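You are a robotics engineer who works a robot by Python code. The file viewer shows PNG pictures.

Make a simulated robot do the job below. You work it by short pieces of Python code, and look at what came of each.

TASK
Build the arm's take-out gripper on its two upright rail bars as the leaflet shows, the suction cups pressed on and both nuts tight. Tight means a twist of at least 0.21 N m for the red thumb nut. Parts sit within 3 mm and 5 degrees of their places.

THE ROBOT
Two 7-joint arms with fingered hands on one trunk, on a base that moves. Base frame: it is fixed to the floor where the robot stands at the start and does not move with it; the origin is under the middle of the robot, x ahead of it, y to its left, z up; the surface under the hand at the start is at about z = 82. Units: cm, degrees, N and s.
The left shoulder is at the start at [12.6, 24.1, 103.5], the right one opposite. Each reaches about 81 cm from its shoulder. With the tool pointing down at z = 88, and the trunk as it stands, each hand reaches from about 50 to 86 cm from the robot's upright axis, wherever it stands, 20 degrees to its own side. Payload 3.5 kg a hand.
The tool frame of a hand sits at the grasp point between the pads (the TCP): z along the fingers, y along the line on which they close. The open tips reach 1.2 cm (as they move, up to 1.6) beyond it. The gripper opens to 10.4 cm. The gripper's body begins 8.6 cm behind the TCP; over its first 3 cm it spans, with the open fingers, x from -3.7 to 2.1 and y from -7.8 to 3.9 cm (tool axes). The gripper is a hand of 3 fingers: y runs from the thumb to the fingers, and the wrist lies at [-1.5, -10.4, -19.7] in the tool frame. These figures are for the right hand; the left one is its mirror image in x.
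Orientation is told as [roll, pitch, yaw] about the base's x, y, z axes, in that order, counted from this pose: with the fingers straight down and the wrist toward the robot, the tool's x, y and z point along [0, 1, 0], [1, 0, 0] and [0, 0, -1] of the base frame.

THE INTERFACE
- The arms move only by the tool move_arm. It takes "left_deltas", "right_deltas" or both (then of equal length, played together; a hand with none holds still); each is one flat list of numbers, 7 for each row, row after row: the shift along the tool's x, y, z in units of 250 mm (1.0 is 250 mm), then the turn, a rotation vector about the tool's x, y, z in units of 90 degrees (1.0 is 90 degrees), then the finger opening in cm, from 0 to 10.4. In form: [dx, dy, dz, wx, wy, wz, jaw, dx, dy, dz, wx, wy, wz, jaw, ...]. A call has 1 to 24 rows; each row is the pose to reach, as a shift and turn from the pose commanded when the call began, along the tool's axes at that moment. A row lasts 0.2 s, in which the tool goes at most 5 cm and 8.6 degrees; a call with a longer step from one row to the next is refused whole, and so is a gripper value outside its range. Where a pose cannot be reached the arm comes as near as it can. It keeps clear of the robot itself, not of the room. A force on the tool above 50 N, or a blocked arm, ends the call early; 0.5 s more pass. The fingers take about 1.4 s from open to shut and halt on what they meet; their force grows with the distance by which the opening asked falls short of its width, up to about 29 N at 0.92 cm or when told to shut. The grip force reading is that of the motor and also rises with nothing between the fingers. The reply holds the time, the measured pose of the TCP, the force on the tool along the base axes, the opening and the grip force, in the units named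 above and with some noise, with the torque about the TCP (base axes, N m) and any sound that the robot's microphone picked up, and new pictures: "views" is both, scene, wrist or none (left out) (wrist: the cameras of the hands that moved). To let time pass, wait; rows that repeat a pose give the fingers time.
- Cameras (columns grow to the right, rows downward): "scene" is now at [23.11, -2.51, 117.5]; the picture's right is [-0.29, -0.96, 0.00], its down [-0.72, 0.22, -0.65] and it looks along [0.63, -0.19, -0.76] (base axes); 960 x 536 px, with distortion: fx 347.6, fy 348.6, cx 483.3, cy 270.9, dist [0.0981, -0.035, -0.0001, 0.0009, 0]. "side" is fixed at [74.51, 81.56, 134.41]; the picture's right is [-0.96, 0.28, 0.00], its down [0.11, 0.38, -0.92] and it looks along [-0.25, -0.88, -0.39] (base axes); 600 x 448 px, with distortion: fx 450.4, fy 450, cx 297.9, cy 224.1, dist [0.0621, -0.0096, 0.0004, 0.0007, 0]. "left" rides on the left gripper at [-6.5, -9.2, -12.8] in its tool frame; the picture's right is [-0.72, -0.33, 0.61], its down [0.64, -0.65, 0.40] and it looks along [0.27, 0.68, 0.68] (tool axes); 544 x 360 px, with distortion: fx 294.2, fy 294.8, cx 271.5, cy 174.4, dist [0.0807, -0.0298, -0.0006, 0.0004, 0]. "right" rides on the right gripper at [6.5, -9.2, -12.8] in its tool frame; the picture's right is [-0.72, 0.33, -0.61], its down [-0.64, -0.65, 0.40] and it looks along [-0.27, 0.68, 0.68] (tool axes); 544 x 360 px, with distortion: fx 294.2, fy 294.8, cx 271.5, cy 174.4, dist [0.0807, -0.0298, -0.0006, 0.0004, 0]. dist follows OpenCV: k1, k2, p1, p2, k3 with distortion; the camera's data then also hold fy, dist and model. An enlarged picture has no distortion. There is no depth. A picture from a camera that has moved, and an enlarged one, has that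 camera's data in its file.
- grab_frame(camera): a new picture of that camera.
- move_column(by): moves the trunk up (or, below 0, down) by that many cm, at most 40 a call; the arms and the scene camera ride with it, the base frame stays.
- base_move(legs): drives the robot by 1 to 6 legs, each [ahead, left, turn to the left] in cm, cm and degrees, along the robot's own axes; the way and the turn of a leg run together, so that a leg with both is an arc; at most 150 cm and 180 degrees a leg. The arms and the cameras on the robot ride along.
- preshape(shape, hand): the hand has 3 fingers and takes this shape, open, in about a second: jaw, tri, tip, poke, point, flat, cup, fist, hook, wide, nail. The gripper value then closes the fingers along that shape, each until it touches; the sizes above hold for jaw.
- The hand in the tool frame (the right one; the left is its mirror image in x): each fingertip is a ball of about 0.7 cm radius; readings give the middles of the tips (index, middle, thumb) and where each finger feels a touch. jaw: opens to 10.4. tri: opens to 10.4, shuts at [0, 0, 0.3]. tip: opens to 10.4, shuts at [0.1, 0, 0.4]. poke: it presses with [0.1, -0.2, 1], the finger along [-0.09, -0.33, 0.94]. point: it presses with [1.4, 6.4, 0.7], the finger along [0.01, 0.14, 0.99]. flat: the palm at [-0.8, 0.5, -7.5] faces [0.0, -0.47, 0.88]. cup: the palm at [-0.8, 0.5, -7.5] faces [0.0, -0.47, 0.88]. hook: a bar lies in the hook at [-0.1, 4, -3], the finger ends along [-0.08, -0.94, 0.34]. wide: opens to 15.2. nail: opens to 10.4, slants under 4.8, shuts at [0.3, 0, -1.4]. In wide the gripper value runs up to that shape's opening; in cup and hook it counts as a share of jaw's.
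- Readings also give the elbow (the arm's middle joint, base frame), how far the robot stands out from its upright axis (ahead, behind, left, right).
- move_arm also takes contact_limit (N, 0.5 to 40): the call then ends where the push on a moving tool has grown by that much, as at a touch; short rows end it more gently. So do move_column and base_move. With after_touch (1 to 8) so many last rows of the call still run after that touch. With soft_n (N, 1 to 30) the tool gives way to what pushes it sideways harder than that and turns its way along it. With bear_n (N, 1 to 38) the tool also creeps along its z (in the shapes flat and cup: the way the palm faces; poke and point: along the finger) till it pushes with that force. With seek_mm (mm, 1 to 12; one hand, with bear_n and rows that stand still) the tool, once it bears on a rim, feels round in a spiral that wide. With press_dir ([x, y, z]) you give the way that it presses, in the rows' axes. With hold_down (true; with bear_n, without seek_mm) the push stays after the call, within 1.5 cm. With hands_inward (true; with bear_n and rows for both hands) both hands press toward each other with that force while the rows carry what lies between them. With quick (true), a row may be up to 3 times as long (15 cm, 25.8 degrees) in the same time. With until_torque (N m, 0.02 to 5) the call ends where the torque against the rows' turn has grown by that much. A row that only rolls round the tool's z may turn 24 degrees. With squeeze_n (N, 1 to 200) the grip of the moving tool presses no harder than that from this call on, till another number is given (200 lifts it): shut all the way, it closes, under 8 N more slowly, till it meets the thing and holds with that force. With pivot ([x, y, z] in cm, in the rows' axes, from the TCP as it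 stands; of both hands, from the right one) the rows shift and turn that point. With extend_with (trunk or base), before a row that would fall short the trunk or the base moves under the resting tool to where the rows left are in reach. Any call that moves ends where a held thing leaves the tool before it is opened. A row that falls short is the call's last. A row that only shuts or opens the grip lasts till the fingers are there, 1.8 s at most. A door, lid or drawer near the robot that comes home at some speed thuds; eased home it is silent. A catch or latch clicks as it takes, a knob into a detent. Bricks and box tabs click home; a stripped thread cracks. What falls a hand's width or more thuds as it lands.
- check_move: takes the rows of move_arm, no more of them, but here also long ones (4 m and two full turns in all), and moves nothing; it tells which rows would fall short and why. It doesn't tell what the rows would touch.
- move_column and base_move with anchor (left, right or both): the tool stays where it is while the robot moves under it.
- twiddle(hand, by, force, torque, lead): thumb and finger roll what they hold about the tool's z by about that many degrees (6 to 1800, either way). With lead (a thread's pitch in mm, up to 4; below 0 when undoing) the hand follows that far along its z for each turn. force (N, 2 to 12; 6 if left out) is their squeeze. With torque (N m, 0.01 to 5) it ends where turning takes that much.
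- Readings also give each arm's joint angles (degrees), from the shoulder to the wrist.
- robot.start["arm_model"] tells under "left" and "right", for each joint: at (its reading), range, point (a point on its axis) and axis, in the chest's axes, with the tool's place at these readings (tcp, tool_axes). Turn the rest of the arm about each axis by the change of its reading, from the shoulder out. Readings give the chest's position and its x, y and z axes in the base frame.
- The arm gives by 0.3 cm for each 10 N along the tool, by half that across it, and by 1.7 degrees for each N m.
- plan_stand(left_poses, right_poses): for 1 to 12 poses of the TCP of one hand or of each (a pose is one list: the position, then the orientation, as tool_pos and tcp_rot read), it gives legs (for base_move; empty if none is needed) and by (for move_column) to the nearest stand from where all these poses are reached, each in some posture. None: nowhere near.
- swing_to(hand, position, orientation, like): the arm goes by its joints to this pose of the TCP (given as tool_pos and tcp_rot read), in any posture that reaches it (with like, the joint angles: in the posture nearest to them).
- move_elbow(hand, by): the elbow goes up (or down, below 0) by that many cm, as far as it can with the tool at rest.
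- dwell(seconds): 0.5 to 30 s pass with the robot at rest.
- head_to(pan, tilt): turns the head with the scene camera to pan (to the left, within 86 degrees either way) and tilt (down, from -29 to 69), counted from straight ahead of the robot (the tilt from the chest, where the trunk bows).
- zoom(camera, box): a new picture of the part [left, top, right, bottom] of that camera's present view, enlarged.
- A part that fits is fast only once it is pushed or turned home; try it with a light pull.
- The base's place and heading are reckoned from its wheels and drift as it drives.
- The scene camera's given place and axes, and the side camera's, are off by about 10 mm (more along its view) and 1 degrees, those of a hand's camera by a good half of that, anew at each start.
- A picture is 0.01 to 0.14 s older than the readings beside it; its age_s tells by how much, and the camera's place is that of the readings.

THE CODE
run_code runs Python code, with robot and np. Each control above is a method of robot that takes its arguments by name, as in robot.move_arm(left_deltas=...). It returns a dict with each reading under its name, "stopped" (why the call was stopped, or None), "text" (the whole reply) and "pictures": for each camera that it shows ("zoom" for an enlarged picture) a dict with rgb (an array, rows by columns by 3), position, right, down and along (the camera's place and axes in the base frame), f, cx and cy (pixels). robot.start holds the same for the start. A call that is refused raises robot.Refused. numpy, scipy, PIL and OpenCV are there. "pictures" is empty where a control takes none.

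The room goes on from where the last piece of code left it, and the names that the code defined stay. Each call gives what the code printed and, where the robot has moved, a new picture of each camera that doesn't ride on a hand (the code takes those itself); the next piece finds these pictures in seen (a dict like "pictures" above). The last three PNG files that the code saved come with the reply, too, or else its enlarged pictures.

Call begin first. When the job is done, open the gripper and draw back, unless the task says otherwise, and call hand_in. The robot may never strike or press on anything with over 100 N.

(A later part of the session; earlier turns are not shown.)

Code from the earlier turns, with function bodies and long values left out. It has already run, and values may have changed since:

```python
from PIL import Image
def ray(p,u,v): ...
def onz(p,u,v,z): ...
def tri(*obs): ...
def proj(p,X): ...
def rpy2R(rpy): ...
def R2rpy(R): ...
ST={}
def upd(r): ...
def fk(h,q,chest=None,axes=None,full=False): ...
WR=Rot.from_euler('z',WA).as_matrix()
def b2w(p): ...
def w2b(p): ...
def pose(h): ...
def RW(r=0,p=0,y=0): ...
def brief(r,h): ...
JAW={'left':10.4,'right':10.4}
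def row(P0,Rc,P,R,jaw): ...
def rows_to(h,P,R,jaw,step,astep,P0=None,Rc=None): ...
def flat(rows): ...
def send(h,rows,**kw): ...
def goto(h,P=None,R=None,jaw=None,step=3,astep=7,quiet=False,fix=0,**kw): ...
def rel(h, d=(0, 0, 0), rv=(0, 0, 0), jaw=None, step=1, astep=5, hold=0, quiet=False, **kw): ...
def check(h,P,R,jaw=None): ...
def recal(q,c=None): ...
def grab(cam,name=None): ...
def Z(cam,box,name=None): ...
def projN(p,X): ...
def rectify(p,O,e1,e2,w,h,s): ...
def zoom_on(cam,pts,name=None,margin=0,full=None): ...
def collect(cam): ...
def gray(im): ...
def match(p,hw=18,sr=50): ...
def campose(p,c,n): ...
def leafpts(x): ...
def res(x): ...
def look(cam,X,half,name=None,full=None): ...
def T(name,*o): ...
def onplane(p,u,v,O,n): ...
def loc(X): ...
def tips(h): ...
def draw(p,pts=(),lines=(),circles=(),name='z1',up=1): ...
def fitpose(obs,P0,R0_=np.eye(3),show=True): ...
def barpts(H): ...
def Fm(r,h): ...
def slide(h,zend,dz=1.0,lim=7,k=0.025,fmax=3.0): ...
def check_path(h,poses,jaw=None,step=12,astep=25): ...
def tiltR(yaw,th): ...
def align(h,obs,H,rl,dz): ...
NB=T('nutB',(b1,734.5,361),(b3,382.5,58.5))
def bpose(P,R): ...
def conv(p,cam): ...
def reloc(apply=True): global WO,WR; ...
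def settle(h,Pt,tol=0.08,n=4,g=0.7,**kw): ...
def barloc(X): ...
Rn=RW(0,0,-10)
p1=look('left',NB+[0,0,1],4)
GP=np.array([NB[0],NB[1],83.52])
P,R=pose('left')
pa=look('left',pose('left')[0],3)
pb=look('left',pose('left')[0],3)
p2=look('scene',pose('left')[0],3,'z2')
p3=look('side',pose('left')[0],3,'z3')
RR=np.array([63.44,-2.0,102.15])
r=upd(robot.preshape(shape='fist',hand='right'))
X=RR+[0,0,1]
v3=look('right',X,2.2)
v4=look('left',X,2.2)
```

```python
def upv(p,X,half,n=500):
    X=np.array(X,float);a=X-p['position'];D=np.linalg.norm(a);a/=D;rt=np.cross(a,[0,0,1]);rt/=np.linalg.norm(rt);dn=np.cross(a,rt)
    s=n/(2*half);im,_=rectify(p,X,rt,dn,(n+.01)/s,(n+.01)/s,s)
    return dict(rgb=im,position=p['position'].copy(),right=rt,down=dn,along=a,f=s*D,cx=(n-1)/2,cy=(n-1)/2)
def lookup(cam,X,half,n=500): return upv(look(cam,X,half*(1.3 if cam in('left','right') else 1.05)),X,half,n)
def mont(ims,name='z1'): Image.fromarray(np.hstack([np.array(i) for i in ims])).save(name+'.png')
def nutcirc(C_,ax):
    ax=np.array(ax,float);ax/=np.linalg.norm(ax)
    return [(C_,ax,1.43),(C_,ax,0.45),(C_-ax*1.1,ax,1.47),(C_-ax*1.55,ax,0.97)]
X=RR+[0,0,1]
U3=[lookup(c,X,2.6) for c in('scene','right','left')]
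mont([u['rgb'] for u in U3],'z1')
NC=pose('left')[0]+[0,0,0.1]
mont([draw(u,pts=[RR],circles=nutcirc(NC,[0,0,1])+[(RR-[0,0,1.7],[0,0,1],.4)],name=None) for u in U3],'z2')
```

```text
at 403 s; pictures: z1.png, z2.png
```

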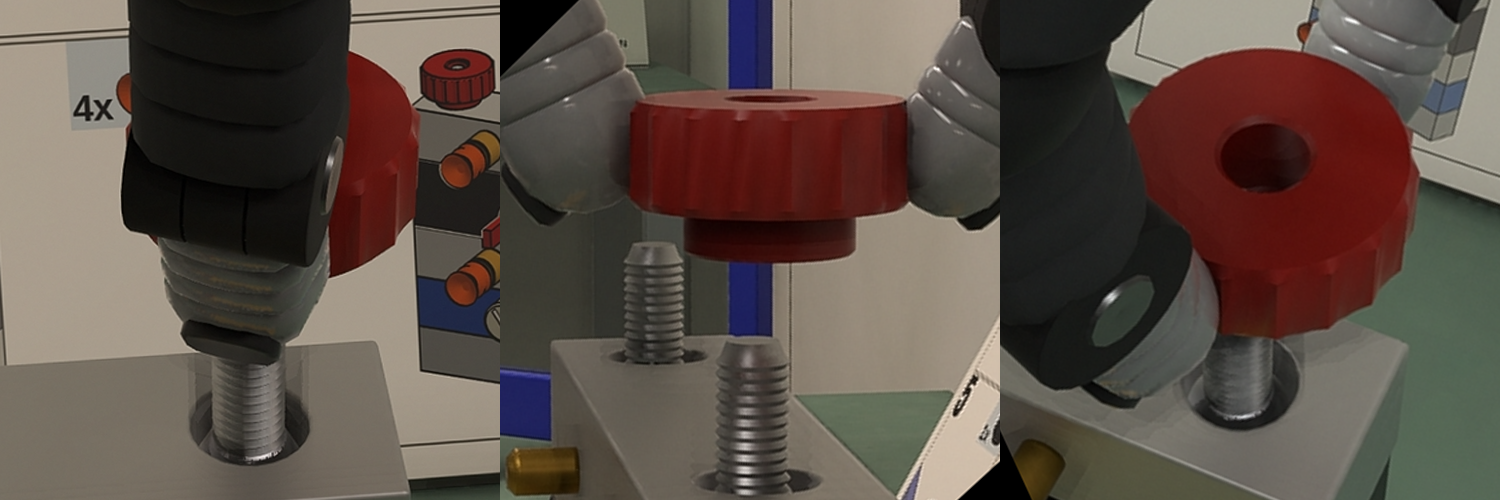

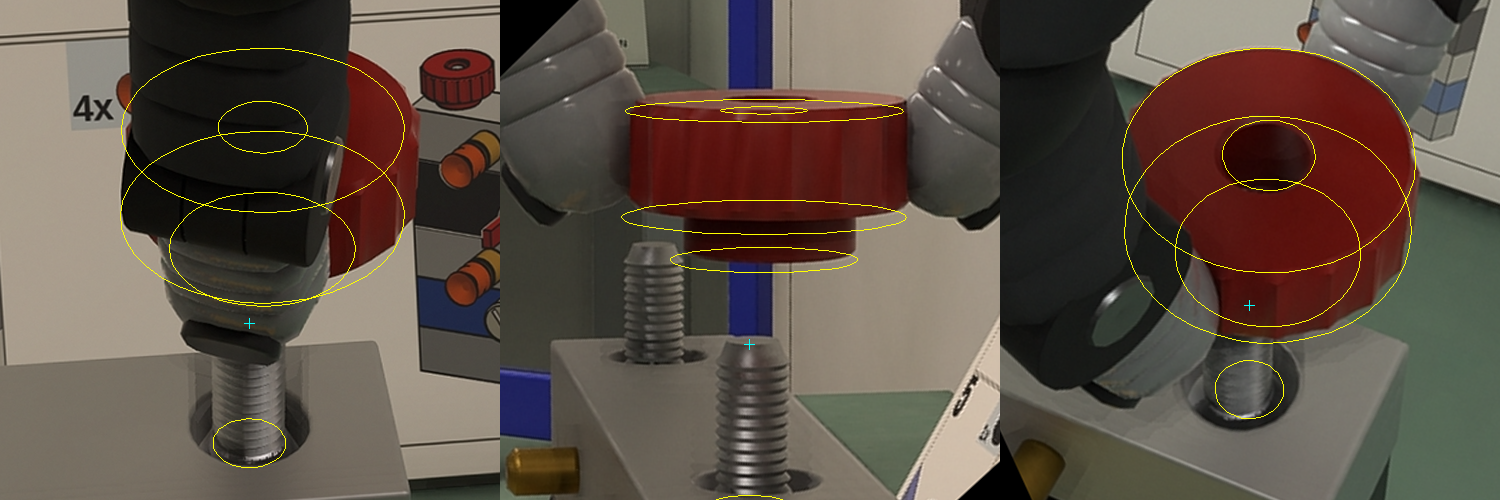

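```python
tg=np.array([63.405,-1.886,103.85])
rel('left',tg-pose('left')[0],rv=(0.5,0,0),step=0.4)
settle('left',tg,tol=0.05,n=5)
U3=[lookup(c,X,2.6) for c in('scene','right','left')]
mont([draw(u,lines=[(RR-[0,0,2],RR+[0,0,3])],name=None) for u in U3],'z1')
```

```text
t=403.9 left P=[ 63.38  -1.84 103.83] rpy=[ 0.3  -0.2  -9.98] F=[-0.09 -0.27  0.1 ] M=[-0.02  0.02 -0.01] w=2.57 gf=9.9 q=[136.1, 15.3, -79.7, 107.3, 85.0, -94.3, 82.7] stop=None | left_touch: [[-0.01, 1.32, 0.36], -, [-0.03, -1.59, 0.3]] ; left joints allow a turn about the tool's z of: [150.0, -100.0]
settle 4 [-0.05  0.07  0.09]
at 406 s; pictures: scene, side, z1.png
```

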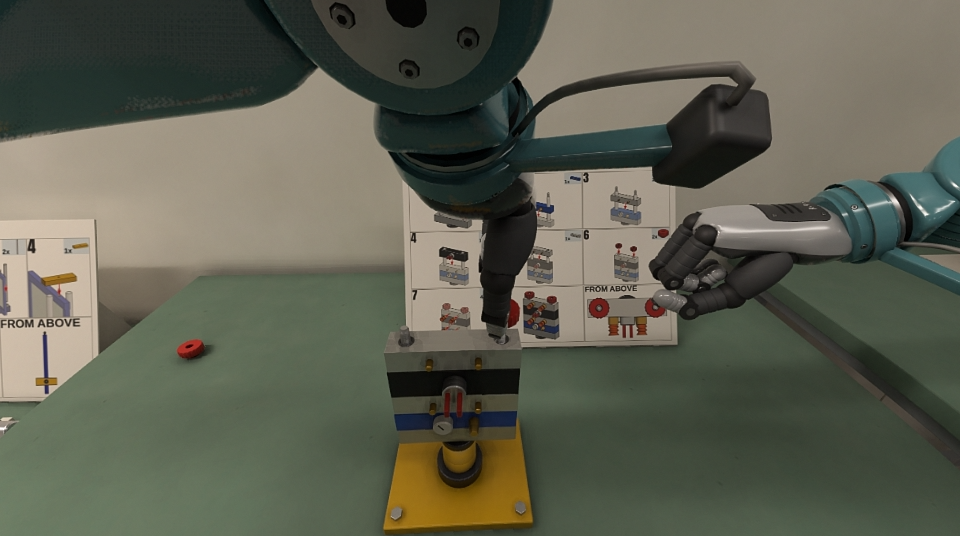

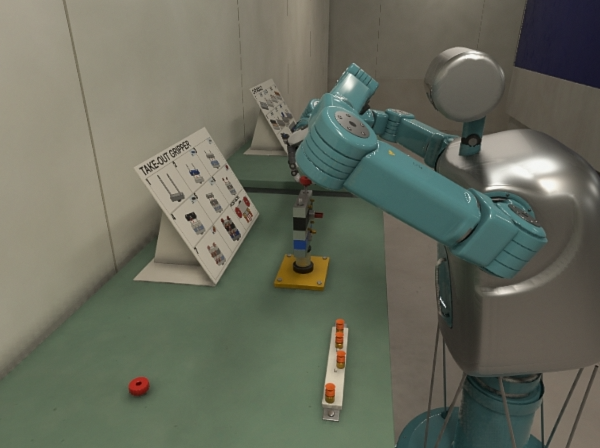

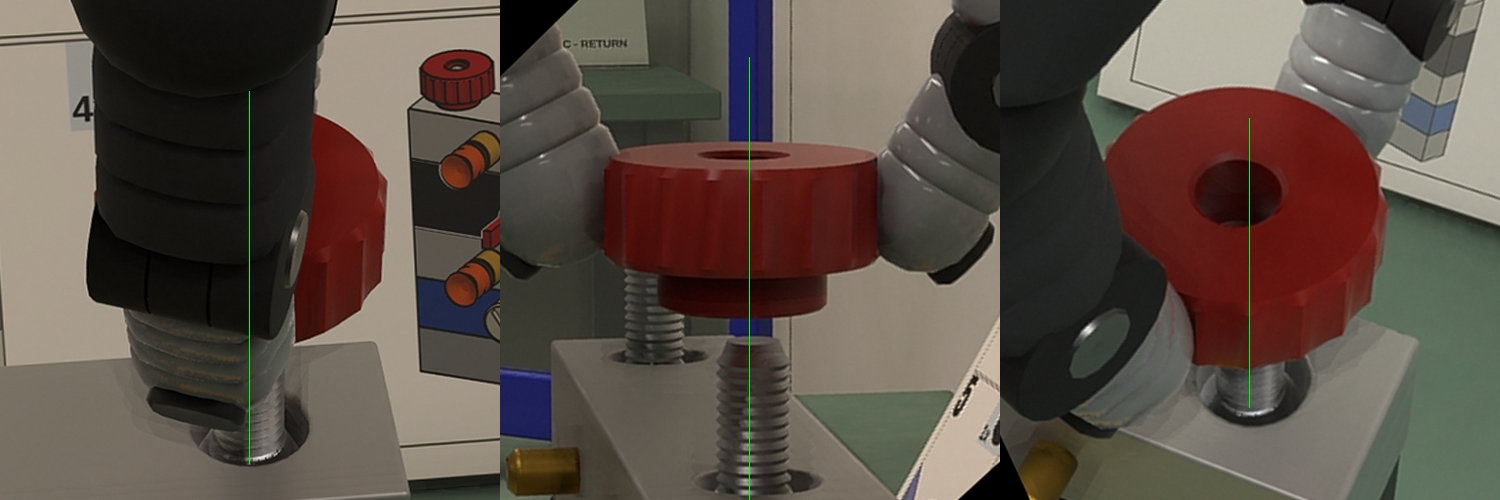

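```python
r=rel('left',(0.09,-0.10,-0.15),hold=1)
r=rel('left',(0,0,-0.9),step=0.12,contact_limit=2.0,hold=2)
U3=[lookup(c,X,2.6) for c in('scene','right','left')]
mont([draw(u,lines=[(RR-[0,0,2],RR+[0,0,3])],name=None) for u in U3],'z1')
```

```text
t=406.9 left P=[ 63.52  -1.81 103.76] rpy=[ 0.4   0.   -9.88] F=[ 0.13 -0.49  0.4 ] M=[ 0.02  0.02 -0.04] w=2.57 gf=10.3 q=[136.0, 15.2, -79.7, 106.9, 85.0, -94.3, 82.5] stop=None | left_touch: [[-0.01, 1.34, 0.39], -, [0.0, -1.46, 0.23]] ; left joints allow a turn about the tool's z of: [150.0, -100.0]
t=409.1 left P=[ 63.42  -1.86 102.86] rpy=[ 0.3   0.   -9.88] F=[ 0.58 -0.27  0.7 ] M=[-0.   -0.01  0.01] w=2.57 gf=10.1 q=[135.0, 15.4, -80.3, 108.6, 84.0, -93.9, 83.8] stop=None | left_mean force: [0.37, -0.15, 0.01] ; left_touch: [[-0.02, 1.45, 0.32], -, [-0.04, -1.58, 0.27]] ; right_mean force: [-0.08, 0.47, 0.21] ; left joints allow a turn about the tool's z of: [150.0, -100.0]
at 409 s; pictures: scene, side, z1.png
```

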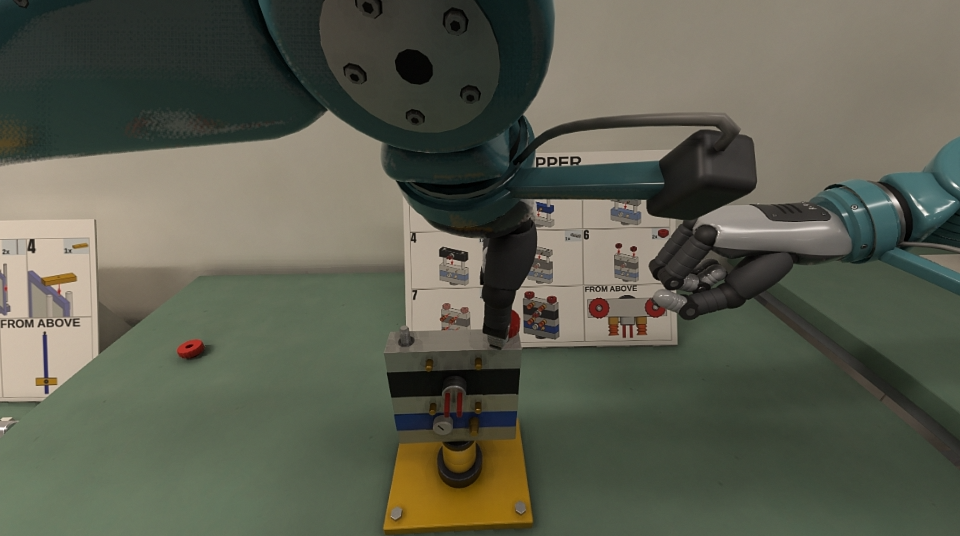

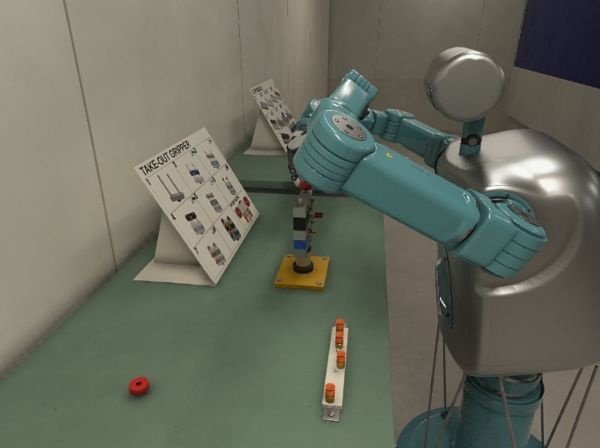

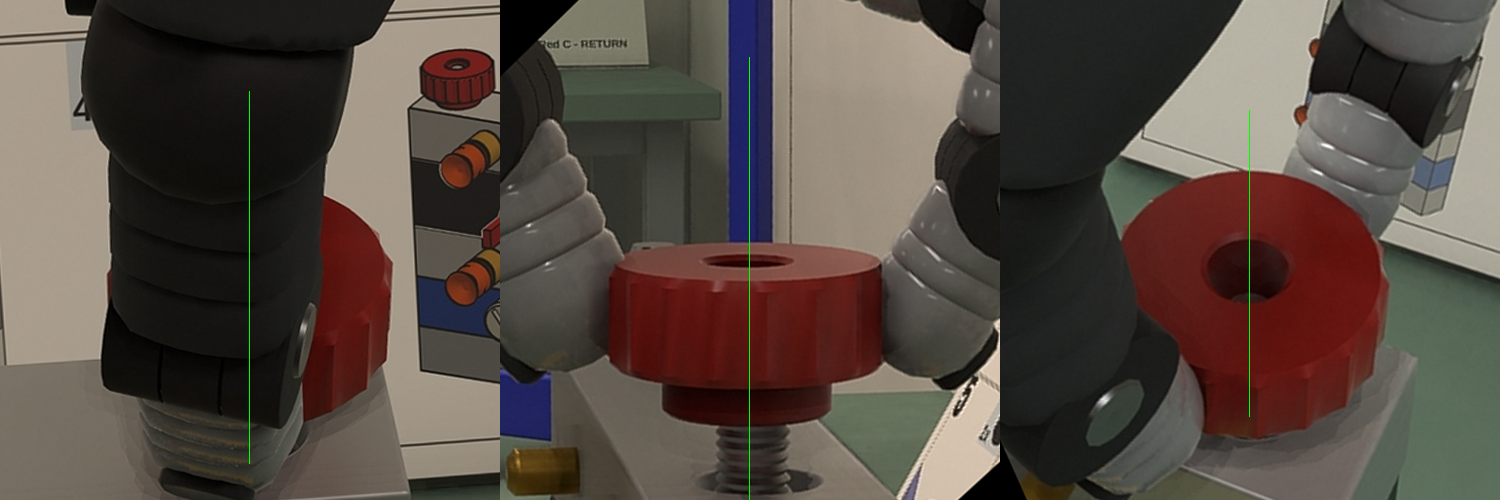

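```python
X=RR+[0,0,0]
r=rel('left',(0.02,0,-0.8),step=0.1,contact_limit=2.0,hold=2)
U3=[lookup(c,X,2.6) for c in('scene','right','left')]
mont([draw(u,lines=[(RR-[0,0,2],RR+[0,0,3])],name=None) for u in U3],'z1')
```

```text
t=411.1 left P=[ 63.63  -1.85 102.43] rpy=[ 0.3   0.   -9.88] F=[0.45 0.22 0.7 ] M=[0.01 0.02 0.  ] w=2.57 gf=9.4 q=[134.6, 15.5, -80.5, 108.8, 83.5, -93.7, 84.0] stop=stopped in row 7 (left hand): the force on the tool changed by as much as was asked; the commanded pose now lies on the row's line, as far along as the tool got | left_touch: [[0.13, 1.33, 0.36], -, [0.03, -1.64, 0.17]] ; left joints allow a turn about the tool's z of: [150.0, -110.0] ; stopped in row 7 (left hand): the force on the tool changed by as much as was asked; the commanded pose now lies on the row's line, as far along as the tool got
at 411 s; pictures: scene, side, z1.png
```

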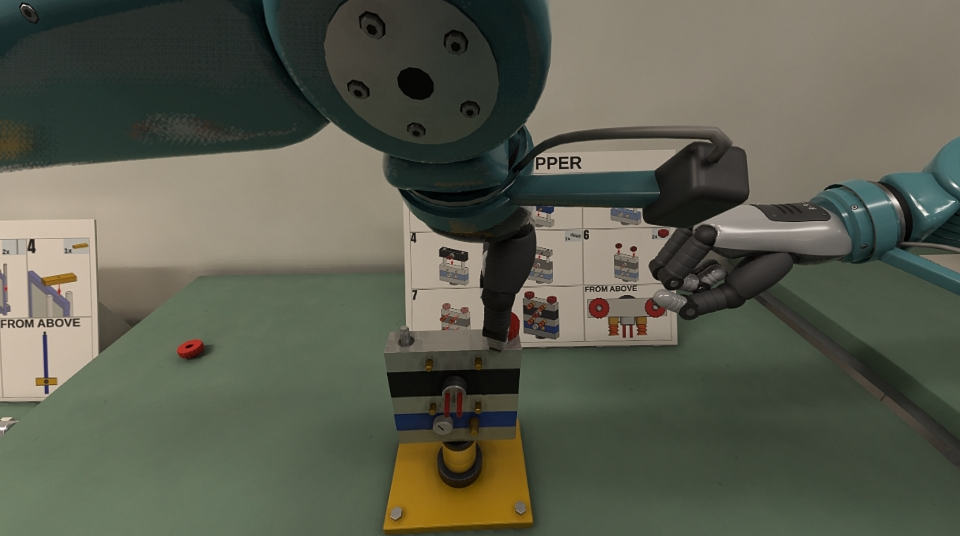

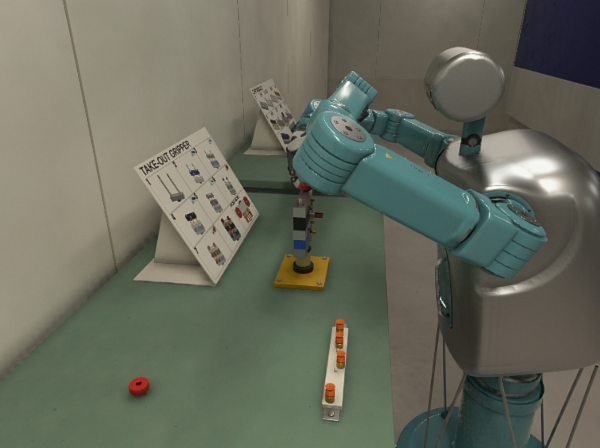

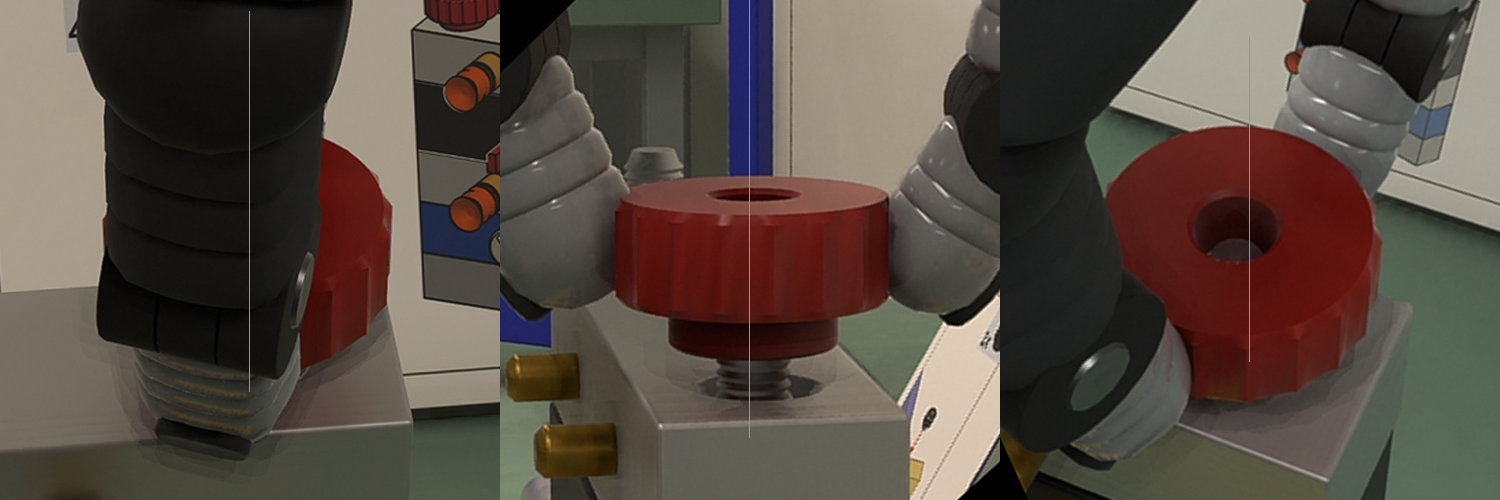

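```python
r=upd(robot.twiddle(hand='left',by=360,force=6,torque=0.1,lead=1.25));brief(r,'left');JAW['left']=r['left_grip_width']
U3=[lookup(c,X,2.6) for c in('scene','right','left')]
mont([draw(u,lines=[(RR-[0,0,2],RR+[0,0,3])],name=None) for u in U3],'z1')
```

```text
t=435.4 left P=[ 63.51  -1.92 102.26] rpy=[ 0.3   0.   -9.88] F=[-0.1  -0.71 -0.3 ] M=[ 0.04 -0.   -0.03] w=3.45 gf=0.1 q=[134.5, 15.5, -80.6, 109.0, 83.4, -93.7, 84.2] stop=None | fingers rolled: 359.0 ; strokes: 12
at 435 s; pictures: scene, side, z1.png
```

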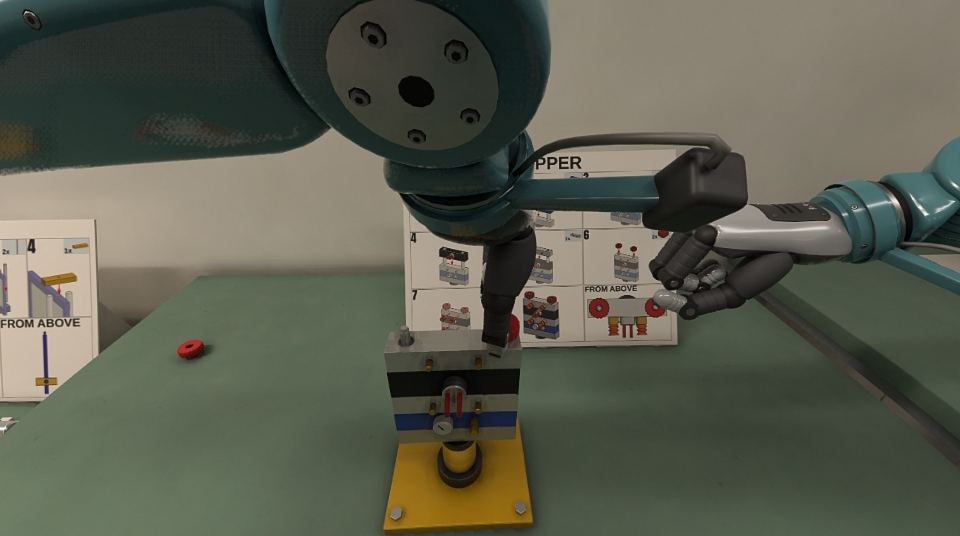

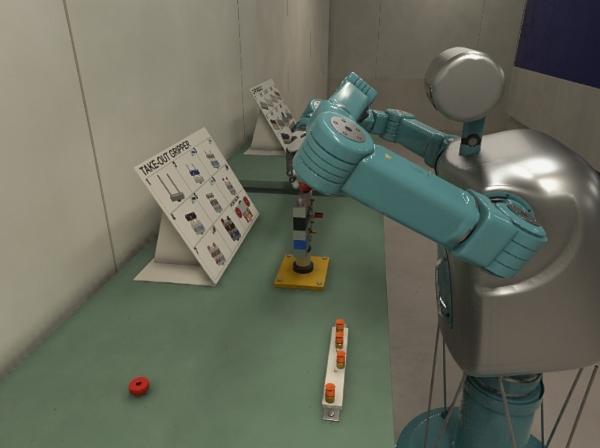

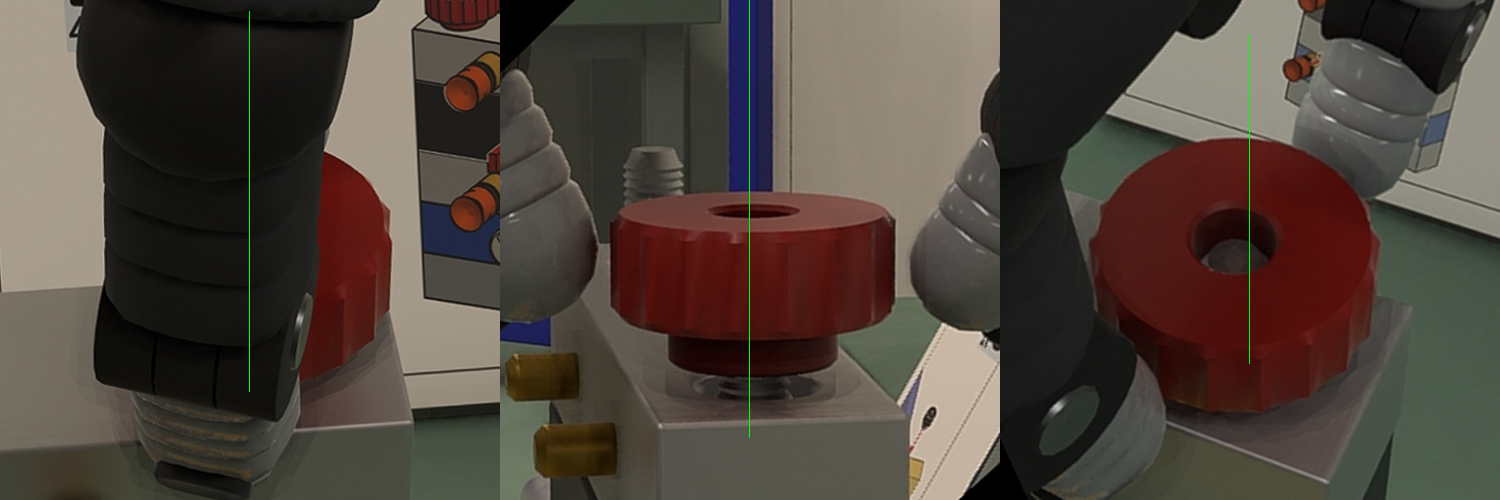

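```python
r=upd(robot.twiddle(hand='left',by=900,force=6,torque=0.08,lead=1.25));brief(r,'left');JAW['left']=r['left_grip_width']
U3=[lookup(c,X,2.6) for c in('scene','right','left')]
mont([draw(u,lines=[(RR-[0,0,2],RR+[0,0,3])],name=None) for u in U3],'z1')
```

```text
t=471.6 left P=[ 63.43  -1.87 102.21] rpy=[ 0.3   0.   -9.88] F=[-0.81 -0.84  0.6 ] M=[ 0.04  0.02 -0.01] w=2.52 gf=0.0 q=[134.3, 15.5, -80.7, 109.3, 83.2, -93.6, 84.4] stop=the twist at the wrist rose to the torque asked for | left_mean force: [-0.35, 0.14, -0.02] ; right_mean force: [-0.01, -0.01, -0.03] ; fingers rolled: 612.0 ; strokes: 17 ; stopped: the twist at the wrist rose to the torque asked for
at 472 s; pictures: scene, side, z1.png
```

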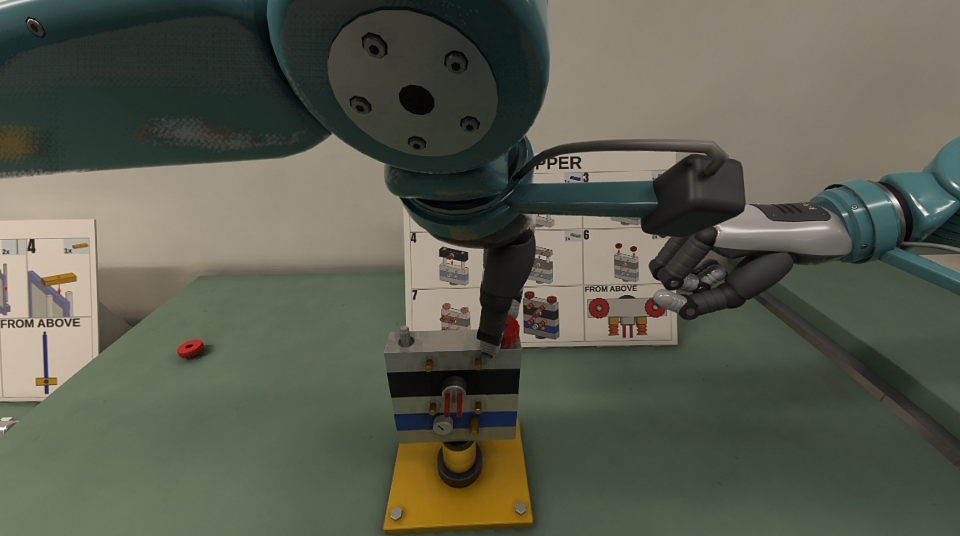

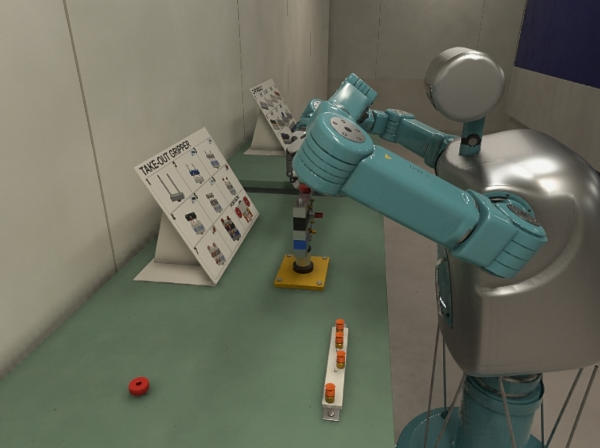

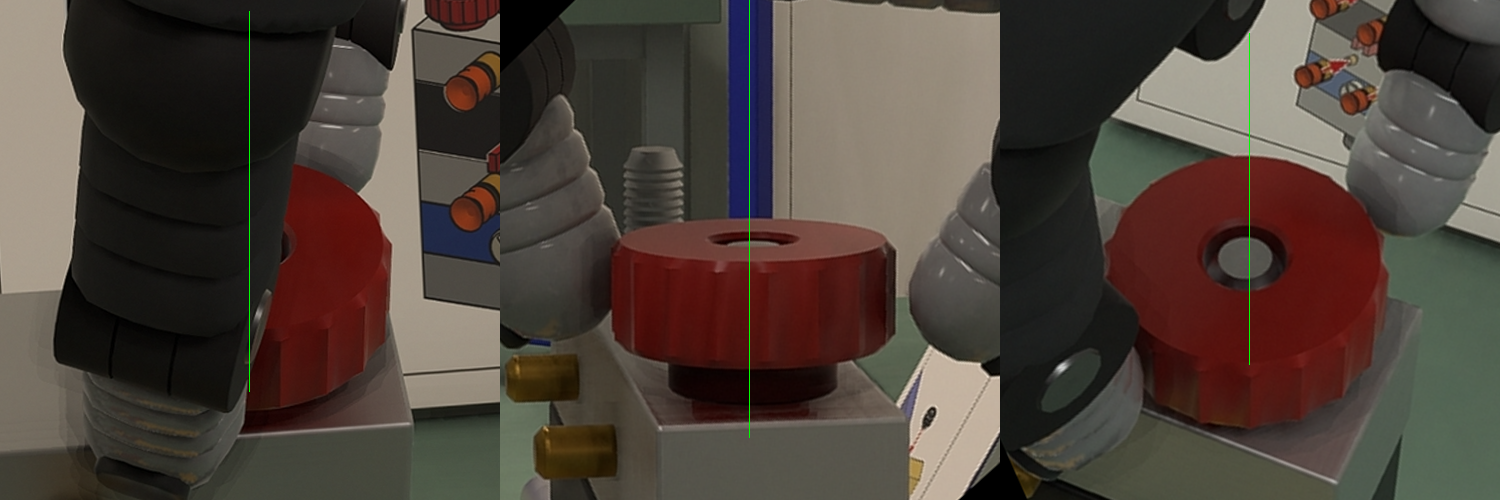

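```python
def Mz(h,n=4):
    v=[];f=[]
    for i in range(n):
        r=upd(robot.dwell(seconds=0.5));v.append(WR.T@np.array(r[h+'_moment']));f.append(Fm(r,h))
    return np.mean(v,0),np.mean(f,0),r
r=rel('left',jaw=4.0,hold=2)
print(r['left_fingertips'])
settle('left',[63.5,-1.9,102.1],tol=0.08)
print('base',Mz('left')[:2])
r=rel('left',jaw=0,hold=3,squeeze_n=26)
print('gripped',Mz('left')[:2])
def tighten(h,target=0.30,maxsteps=14,st=3):
    for i in range(maxsteps):
        r=rel(h,rv=(0,0,-st),hold=1,quiet=True);ex=[l for l in r['text'].split('\n') if 'sound' in l or 'crack' in l or 'heard' in l]
        M,F_,r=Mz(h,3);print(R2rpy(pose(h)[1])[2].round(1),'M',M,'F',F_,r[h+'_grip_width'],ex)
        if M[2]>=target or ex: break
pa=lookup('left',X,2.6)
tighten('left',maxsteps=8)
pb=lookup('left',X,2.6);pc=lookup('right',X,2.6);mont([pa['rgb'],pb['rgb'],pc['rgb']])
```

```text
t=472.7 left P=[ 63.43  -1.87 102.22] rpy=[ 0.3   0.   -9.88] F=[-0.04  0.31  0.3 ] M=[-0.01  0.   -0.01] w=3.8 gf=0.0 q=[134.3, 15.5, -80.7, 109.3, 83.2, -93.6, 84.4] stop=None | left_mean force: [0.0, 0.18, -0.26] ; right_mean force: [-0.13, 0.31, -0.14] ; left joints allow a turn about the tool's z of: [160.0, -110.0]
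[[-0.05, 2.71, 0.4], [0.96, -0.34, -4.83], [0.01, -2.81, 0.25]]
settle 3 [-0.01 -0.1  -0.13]
base (array([-0.01,  0.01, -0.01]), array([ 0.15,  0.06, -0.02]))
t=478.8 left P=[ 63.48  -1.97 102.17] rpy=[  0.4    0.   -10.18] F=[-1.56  0.91  0.5 ] M=[-0.01 -0.03 -0.1 ] w=1.96 gf=26.0 q=[134.1, 15.4, -80.8, 109.3, 83.0, -93.5, 84.4] stop=None | left_mean force: [0.39, -0.11, -0.03] ; left_touch: [[-0.04, 1.36, 0.43], -, [0.05, -1.7, 0.28]] ; right_mean force: [-0.03, -0.17, -0.19] ; left joints allow a turn about the tool's z of: [160.0, -110.0]
gripped (array([-0.  , -0.02, -0.01]), array([-0.38,  0.79,  0.24]))
-12.9 M [ 0.   -0.01  0.03] F [-0.05  1.53 -0.09] 2.01 []
-16.0 M [ 0.03 -0.02  0.05] F [-0.41  3.76 -0.07] 2.01 []
-18.6 M [ 0.01 -0.02  0.08] F [-1.28  2.31 -2.66] 1.97 []
-21.8 M [-0.   -0.04  0.14] F [-1.34 -0.13 -3.45] 1.96 []
-24.6 M [ 0.   -0.05  0.13] F [-1.67  0.91 -3.71] 1.96 []
-27.9 M [-0.04 -0.06  0.15] F [-1.17 -0.45 -3.74] 1.96 []
-30.5 M [-0.01 -0.06  0.15] F [ 1.2  -2.35 -3.28] 1.97 []
-33.7 M [-0.04 -0.05  0.13] F [ 0.84 -1.81 -2.89] 1.9 []
at 498 s; pictures: scene, side, z1.png
```

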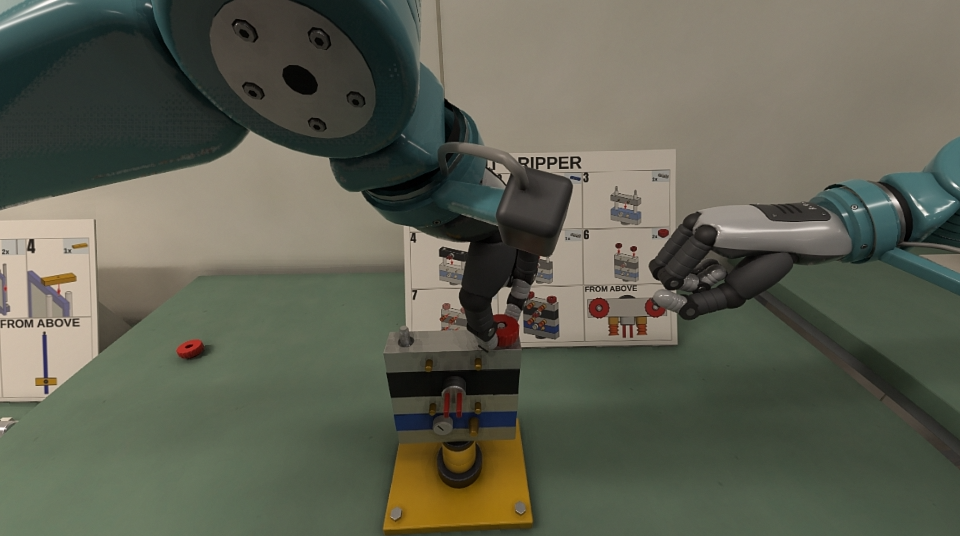

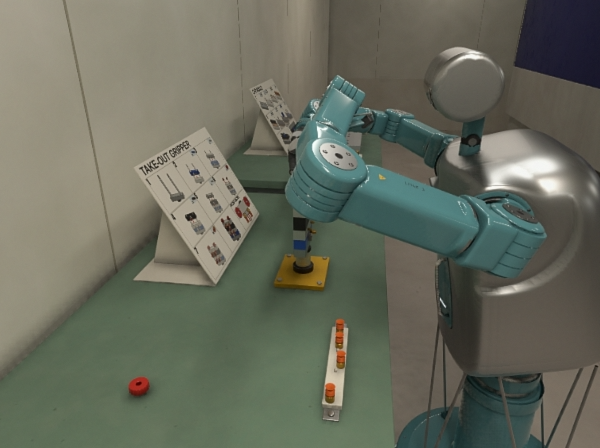

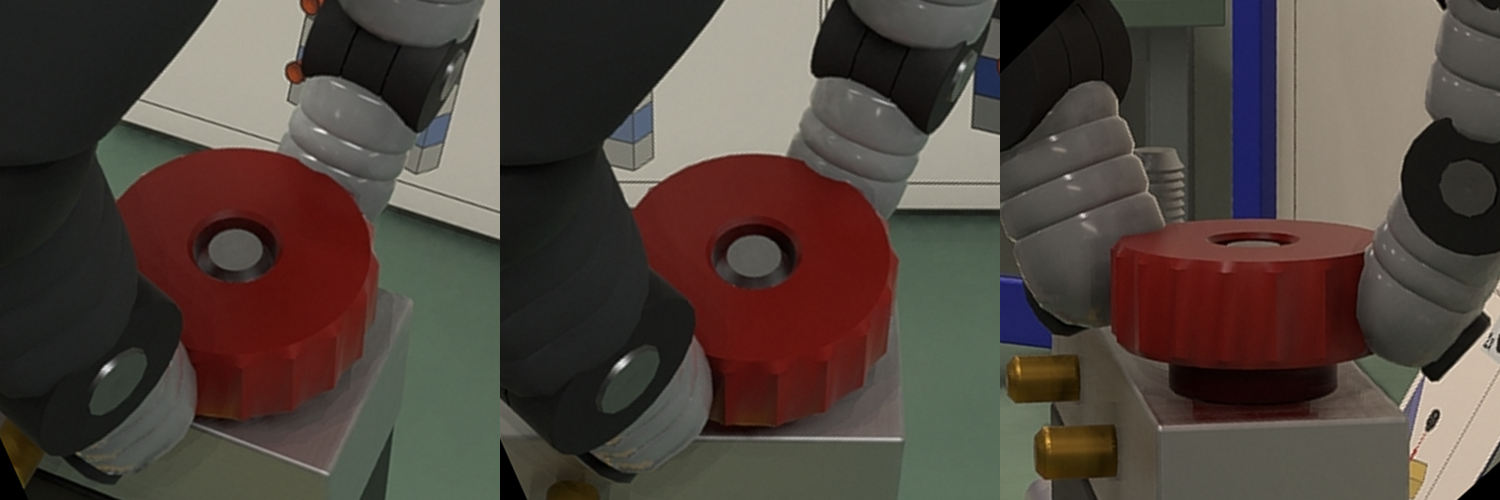

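```python
ims=[]
def strip(): return lookup('right',RR+[0,0,-0.6],1.8,700)['rgb'][270:450]
ims.append(strip())
for i in range(3):
    tighten('left',maxsteps=1,st=4);ims.append(strip())
im=np.vstack(ims).astype(float);Image.fromarray((255*(im/255)**0.6).astype(np.uint8)).save('z1.png')
print(ST['left_touch'],ST['left_gripper_force'])
```

```text
-37.5 M [-0.05 -0.08  0.13] F [ 1.54 -2.89 -0.94] 1.85 []
-41.7 M [-0.05 -0.08  0.14] F [ 0.04 -2.5  -0.61] 1.84 []
-45.6 M [-0.   -0.05  0.16] F [-0.69 -0.44 -2.6 ] 1.83 []
[[0.02, 1.4, 0.52], None, [-0.13, -1.59, 0.21]] 26.4
at 504 s; pictures: scene, side, z1.png
```

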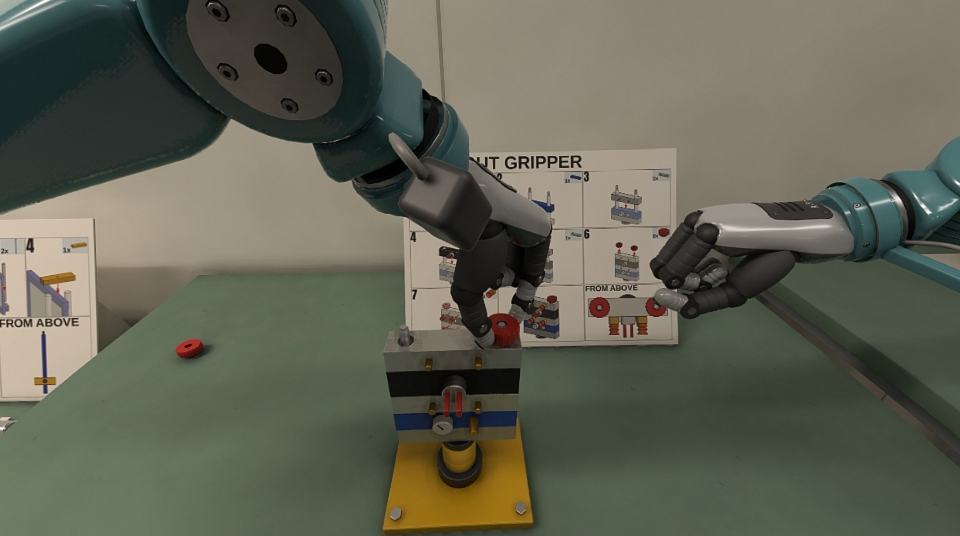

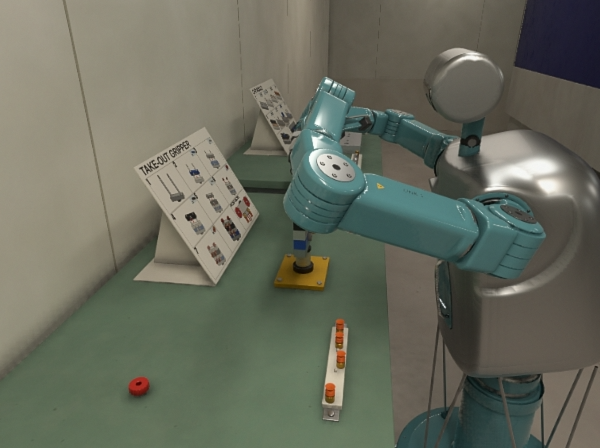

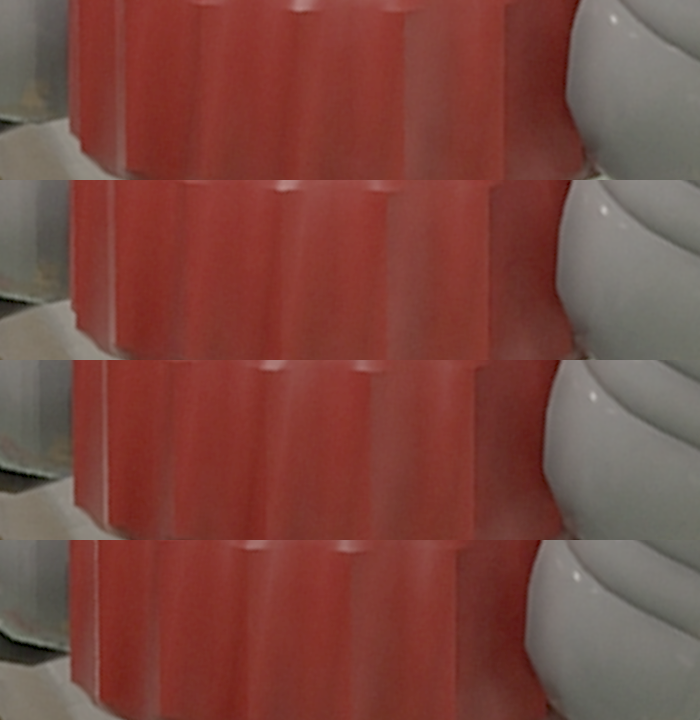

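```python
def regrip(h,S,yaw,z=102.12,sq=24):
    rel(h,jaw=4.2,hold=2,quiet=True)
    Rn=RW(0,0,yaw);tg=np.array([S[0],S[1],z])+Rn[:,1]*0.1
    goto(h,tg,Rn,astep=6,quiet=True);settle(h,tg,tol=0.1,n=3)
    r=rel(h,jaw=0,hold=3,squeeze_n=sq)
regrip('left',RR,10)
tighten('left',maxsteps=11,st=5,target=0.29)
pb=lookup('left',X,2.6);pc=lookup('right',X,2.6);mont([pb['rgb'],pc['rgb']])
```

```text
settle 2 [ 0.06  0.15 -0.04]
t=512.9 left P=[ 63.57  -2.41 102.18] rpy=[-0.1   0.    9.72] F=[ 3.53 -6.74  0.1 ] M=[-0.01  0.03 -0.11] w=2.25 gf=24.4 q=[139.8, 8.9, -86.4, 104.0, 87.4, -99.7, 102.8] stop=None | left_mean force: [-0.16, -1.15, 0.09] ; left_touch: [[0.02, 1.32, 0.31], -, [0.05, -1.44, 0.26]] ; right_mean force: [-0.04, 0.07, -0.02] ; left joints allow a turn about the tool's z of: [180.0, -90.0]
5.2 M [-0.02  0.01 -0.03] F [ 2.2  -6.73  0.16] 2.19 []
0.5 M [-0.01 -0.04  0.15] F [ 0.26 -5.91  0.25] 2.24 []
-4.8 M [-0.02 -0.05  0.18] F [ 0.31 -7.75 -0.13] 2.23 []
-9.7 M [-0.03 -0.02  0.09] F [ 0.71 -9.6   0.05] 2.26 []
-14.4 M [-0.04 -0.01  0.19] F [-2.31 -7.36 -0.05] 2.26 []
-19.5 M [-0.   -0.    0.18] F [-1.53 -7.39 -0.16] 2.26 []
-24.5 M [-0.01 -0.01  0.25] F [-2.13 -7.15  0.06] 2.26 []
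-30.3 M [-0.07 -0.01  0.02] F [ -6.84 -12.49  -0.21] 2.15 []
-35.1 M [-0.03  0.01  0.1 ] F [ -7.66 -12.7    0.  ] 2.15 []
-39.9 M [-0.03  0.    0.19] F [ -9.85 -12.66   0.08] 2.19 []
-45.3 M [-0.02  0.02  0.03] F [-12.31  -9.87  -0.05] 2.28 []
at 537 s; pictures: scene, side, z1.png
```

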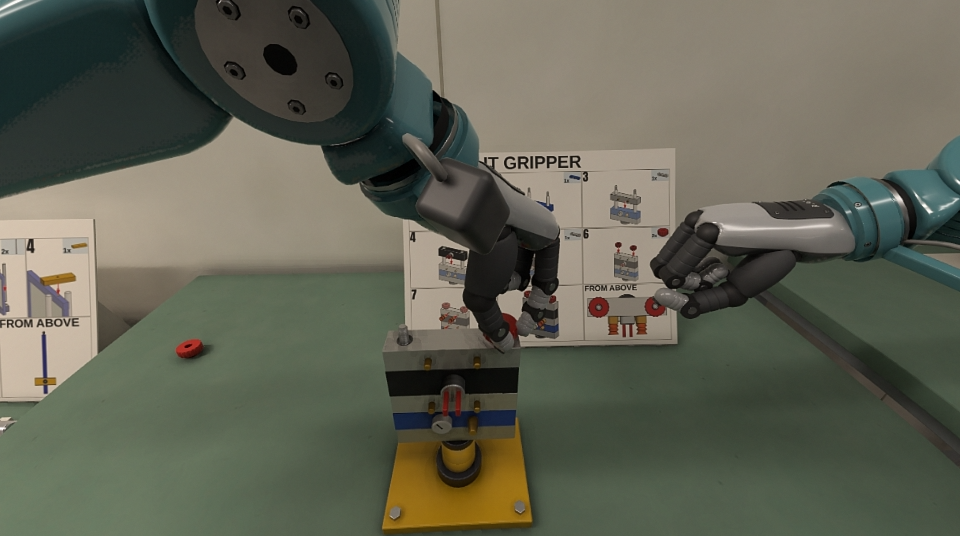

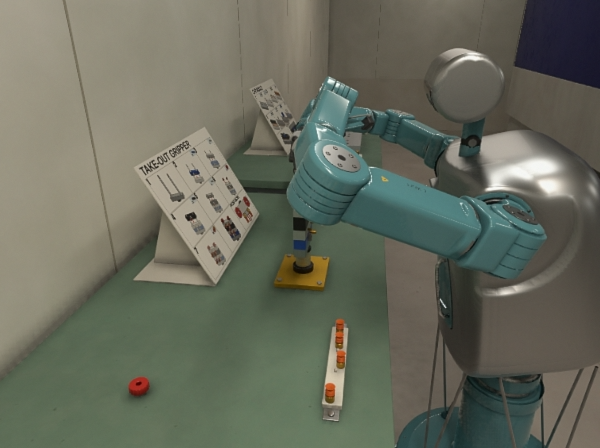

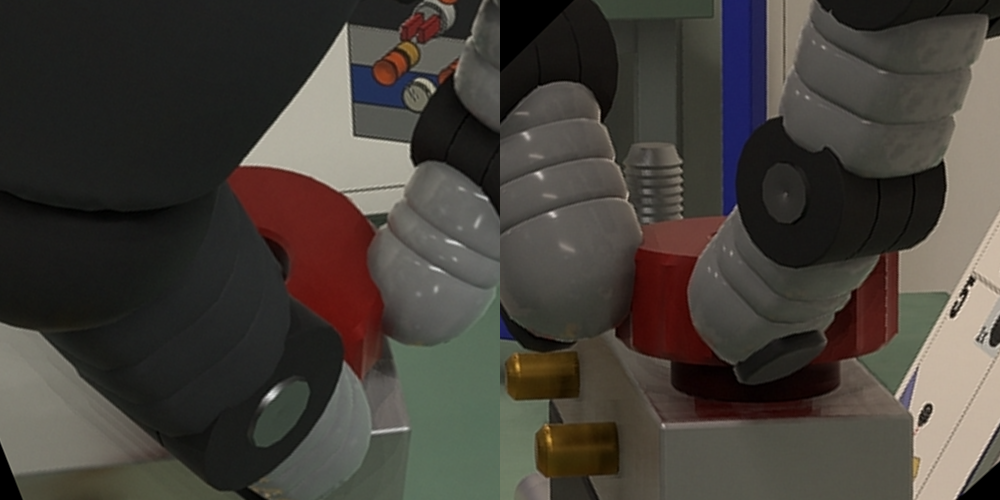

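```python
r=rel('left',jaw=4.5,hold=2)
r=rel('left',(0,0,4),step=1)
goto('left',RR+[0,0,4],RW(0,0,5))
r=upd(robot.preshape(shape='tri',hand='left'));JAW['left']=10.4
r=rel('left',jaw=4.0,hold=2,quiet=True);print(r['left_fingertips'])
r=rel('left',jaw=2.2,hold=2,quiet=True);print(r['left_fingertips'])
r=upd(robot.preshape(shape='jaw',hand='left'));JAW['left']=10.4
r=rel('left',jaw=2.2,hold=2,quiet=True);print(r['left_fingertips'])
r=rel('left',jaw=4.0,hold=2,quiet=True);print(r['left_fingertips'])
mont([lookup(c,X,3)['rgb'] for c in('scene','right','left')])
```

```text
t=539.6 left P=[ 63.11  -2.36 102.08] rpy=[ -0.1    0.1  -45.28] F=[0.   0.45 0.2 ] M=[ 0.    0.04 -0.04] w=4.6 gf=0.1 q=[128.9, 23.5, -76.9, 109.6, 90.1, -76.7, 46.3] stop=None | left_mean force: [-2.85, -5.0, 0.0] ; right_mean force: [0.22, 0.18, 0.12] ; left joints allow a turn about the tool's z of: [120.0, -140.0]
t=540.8 left P=[ 63.47  -1.99 106.12] rpy=[ -0.2    0.3  -44.88] F=[ 0.09  0.27 -1.1 ] M=[0.02 0.03 0.01] w=4.6 gf=0.2 q=[132.1, 22.1, -73.8, 103.3, 94.5, -80.5, 42.6] stop=None | left joints allow a turn about the tool's z of: [110.0, -130.0]
t=542.9 left P=[ 63.43  -2.14 106.16] rpy=[ 0.4  -0.2   4.92] F=[-0.49 -0.35  0.1 ] M=[ 0.01 -0.03  0.02] w=4.6 gf=0.2 q=[144.9, 10.2, -84.6, 100.1, 91.4, -98.5, 93.7] stop=None | left joints allow a turn about the tool's z of: [160.0, -80.0]
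[[-0.86, 2.76, 0.4], [0.89, 2.71, 0.45], [0.04, -2.74, 0.22]]
[[-0.83, 1.84, 0.42], [0.96, 1.82, 0.38], [0.06, -1.89, 0.29]]
[[-0.53, 1.77, 0.47], [1.18, 1.78, 0.44], [0.07, -1.93, 0.33]]
[[-0.62, 2.72, 0.28], [1.14, 2.72, 0.41], [0.0, -2.77, 0.29]]
at 552 s; pictures: scene, side, z1.png
```

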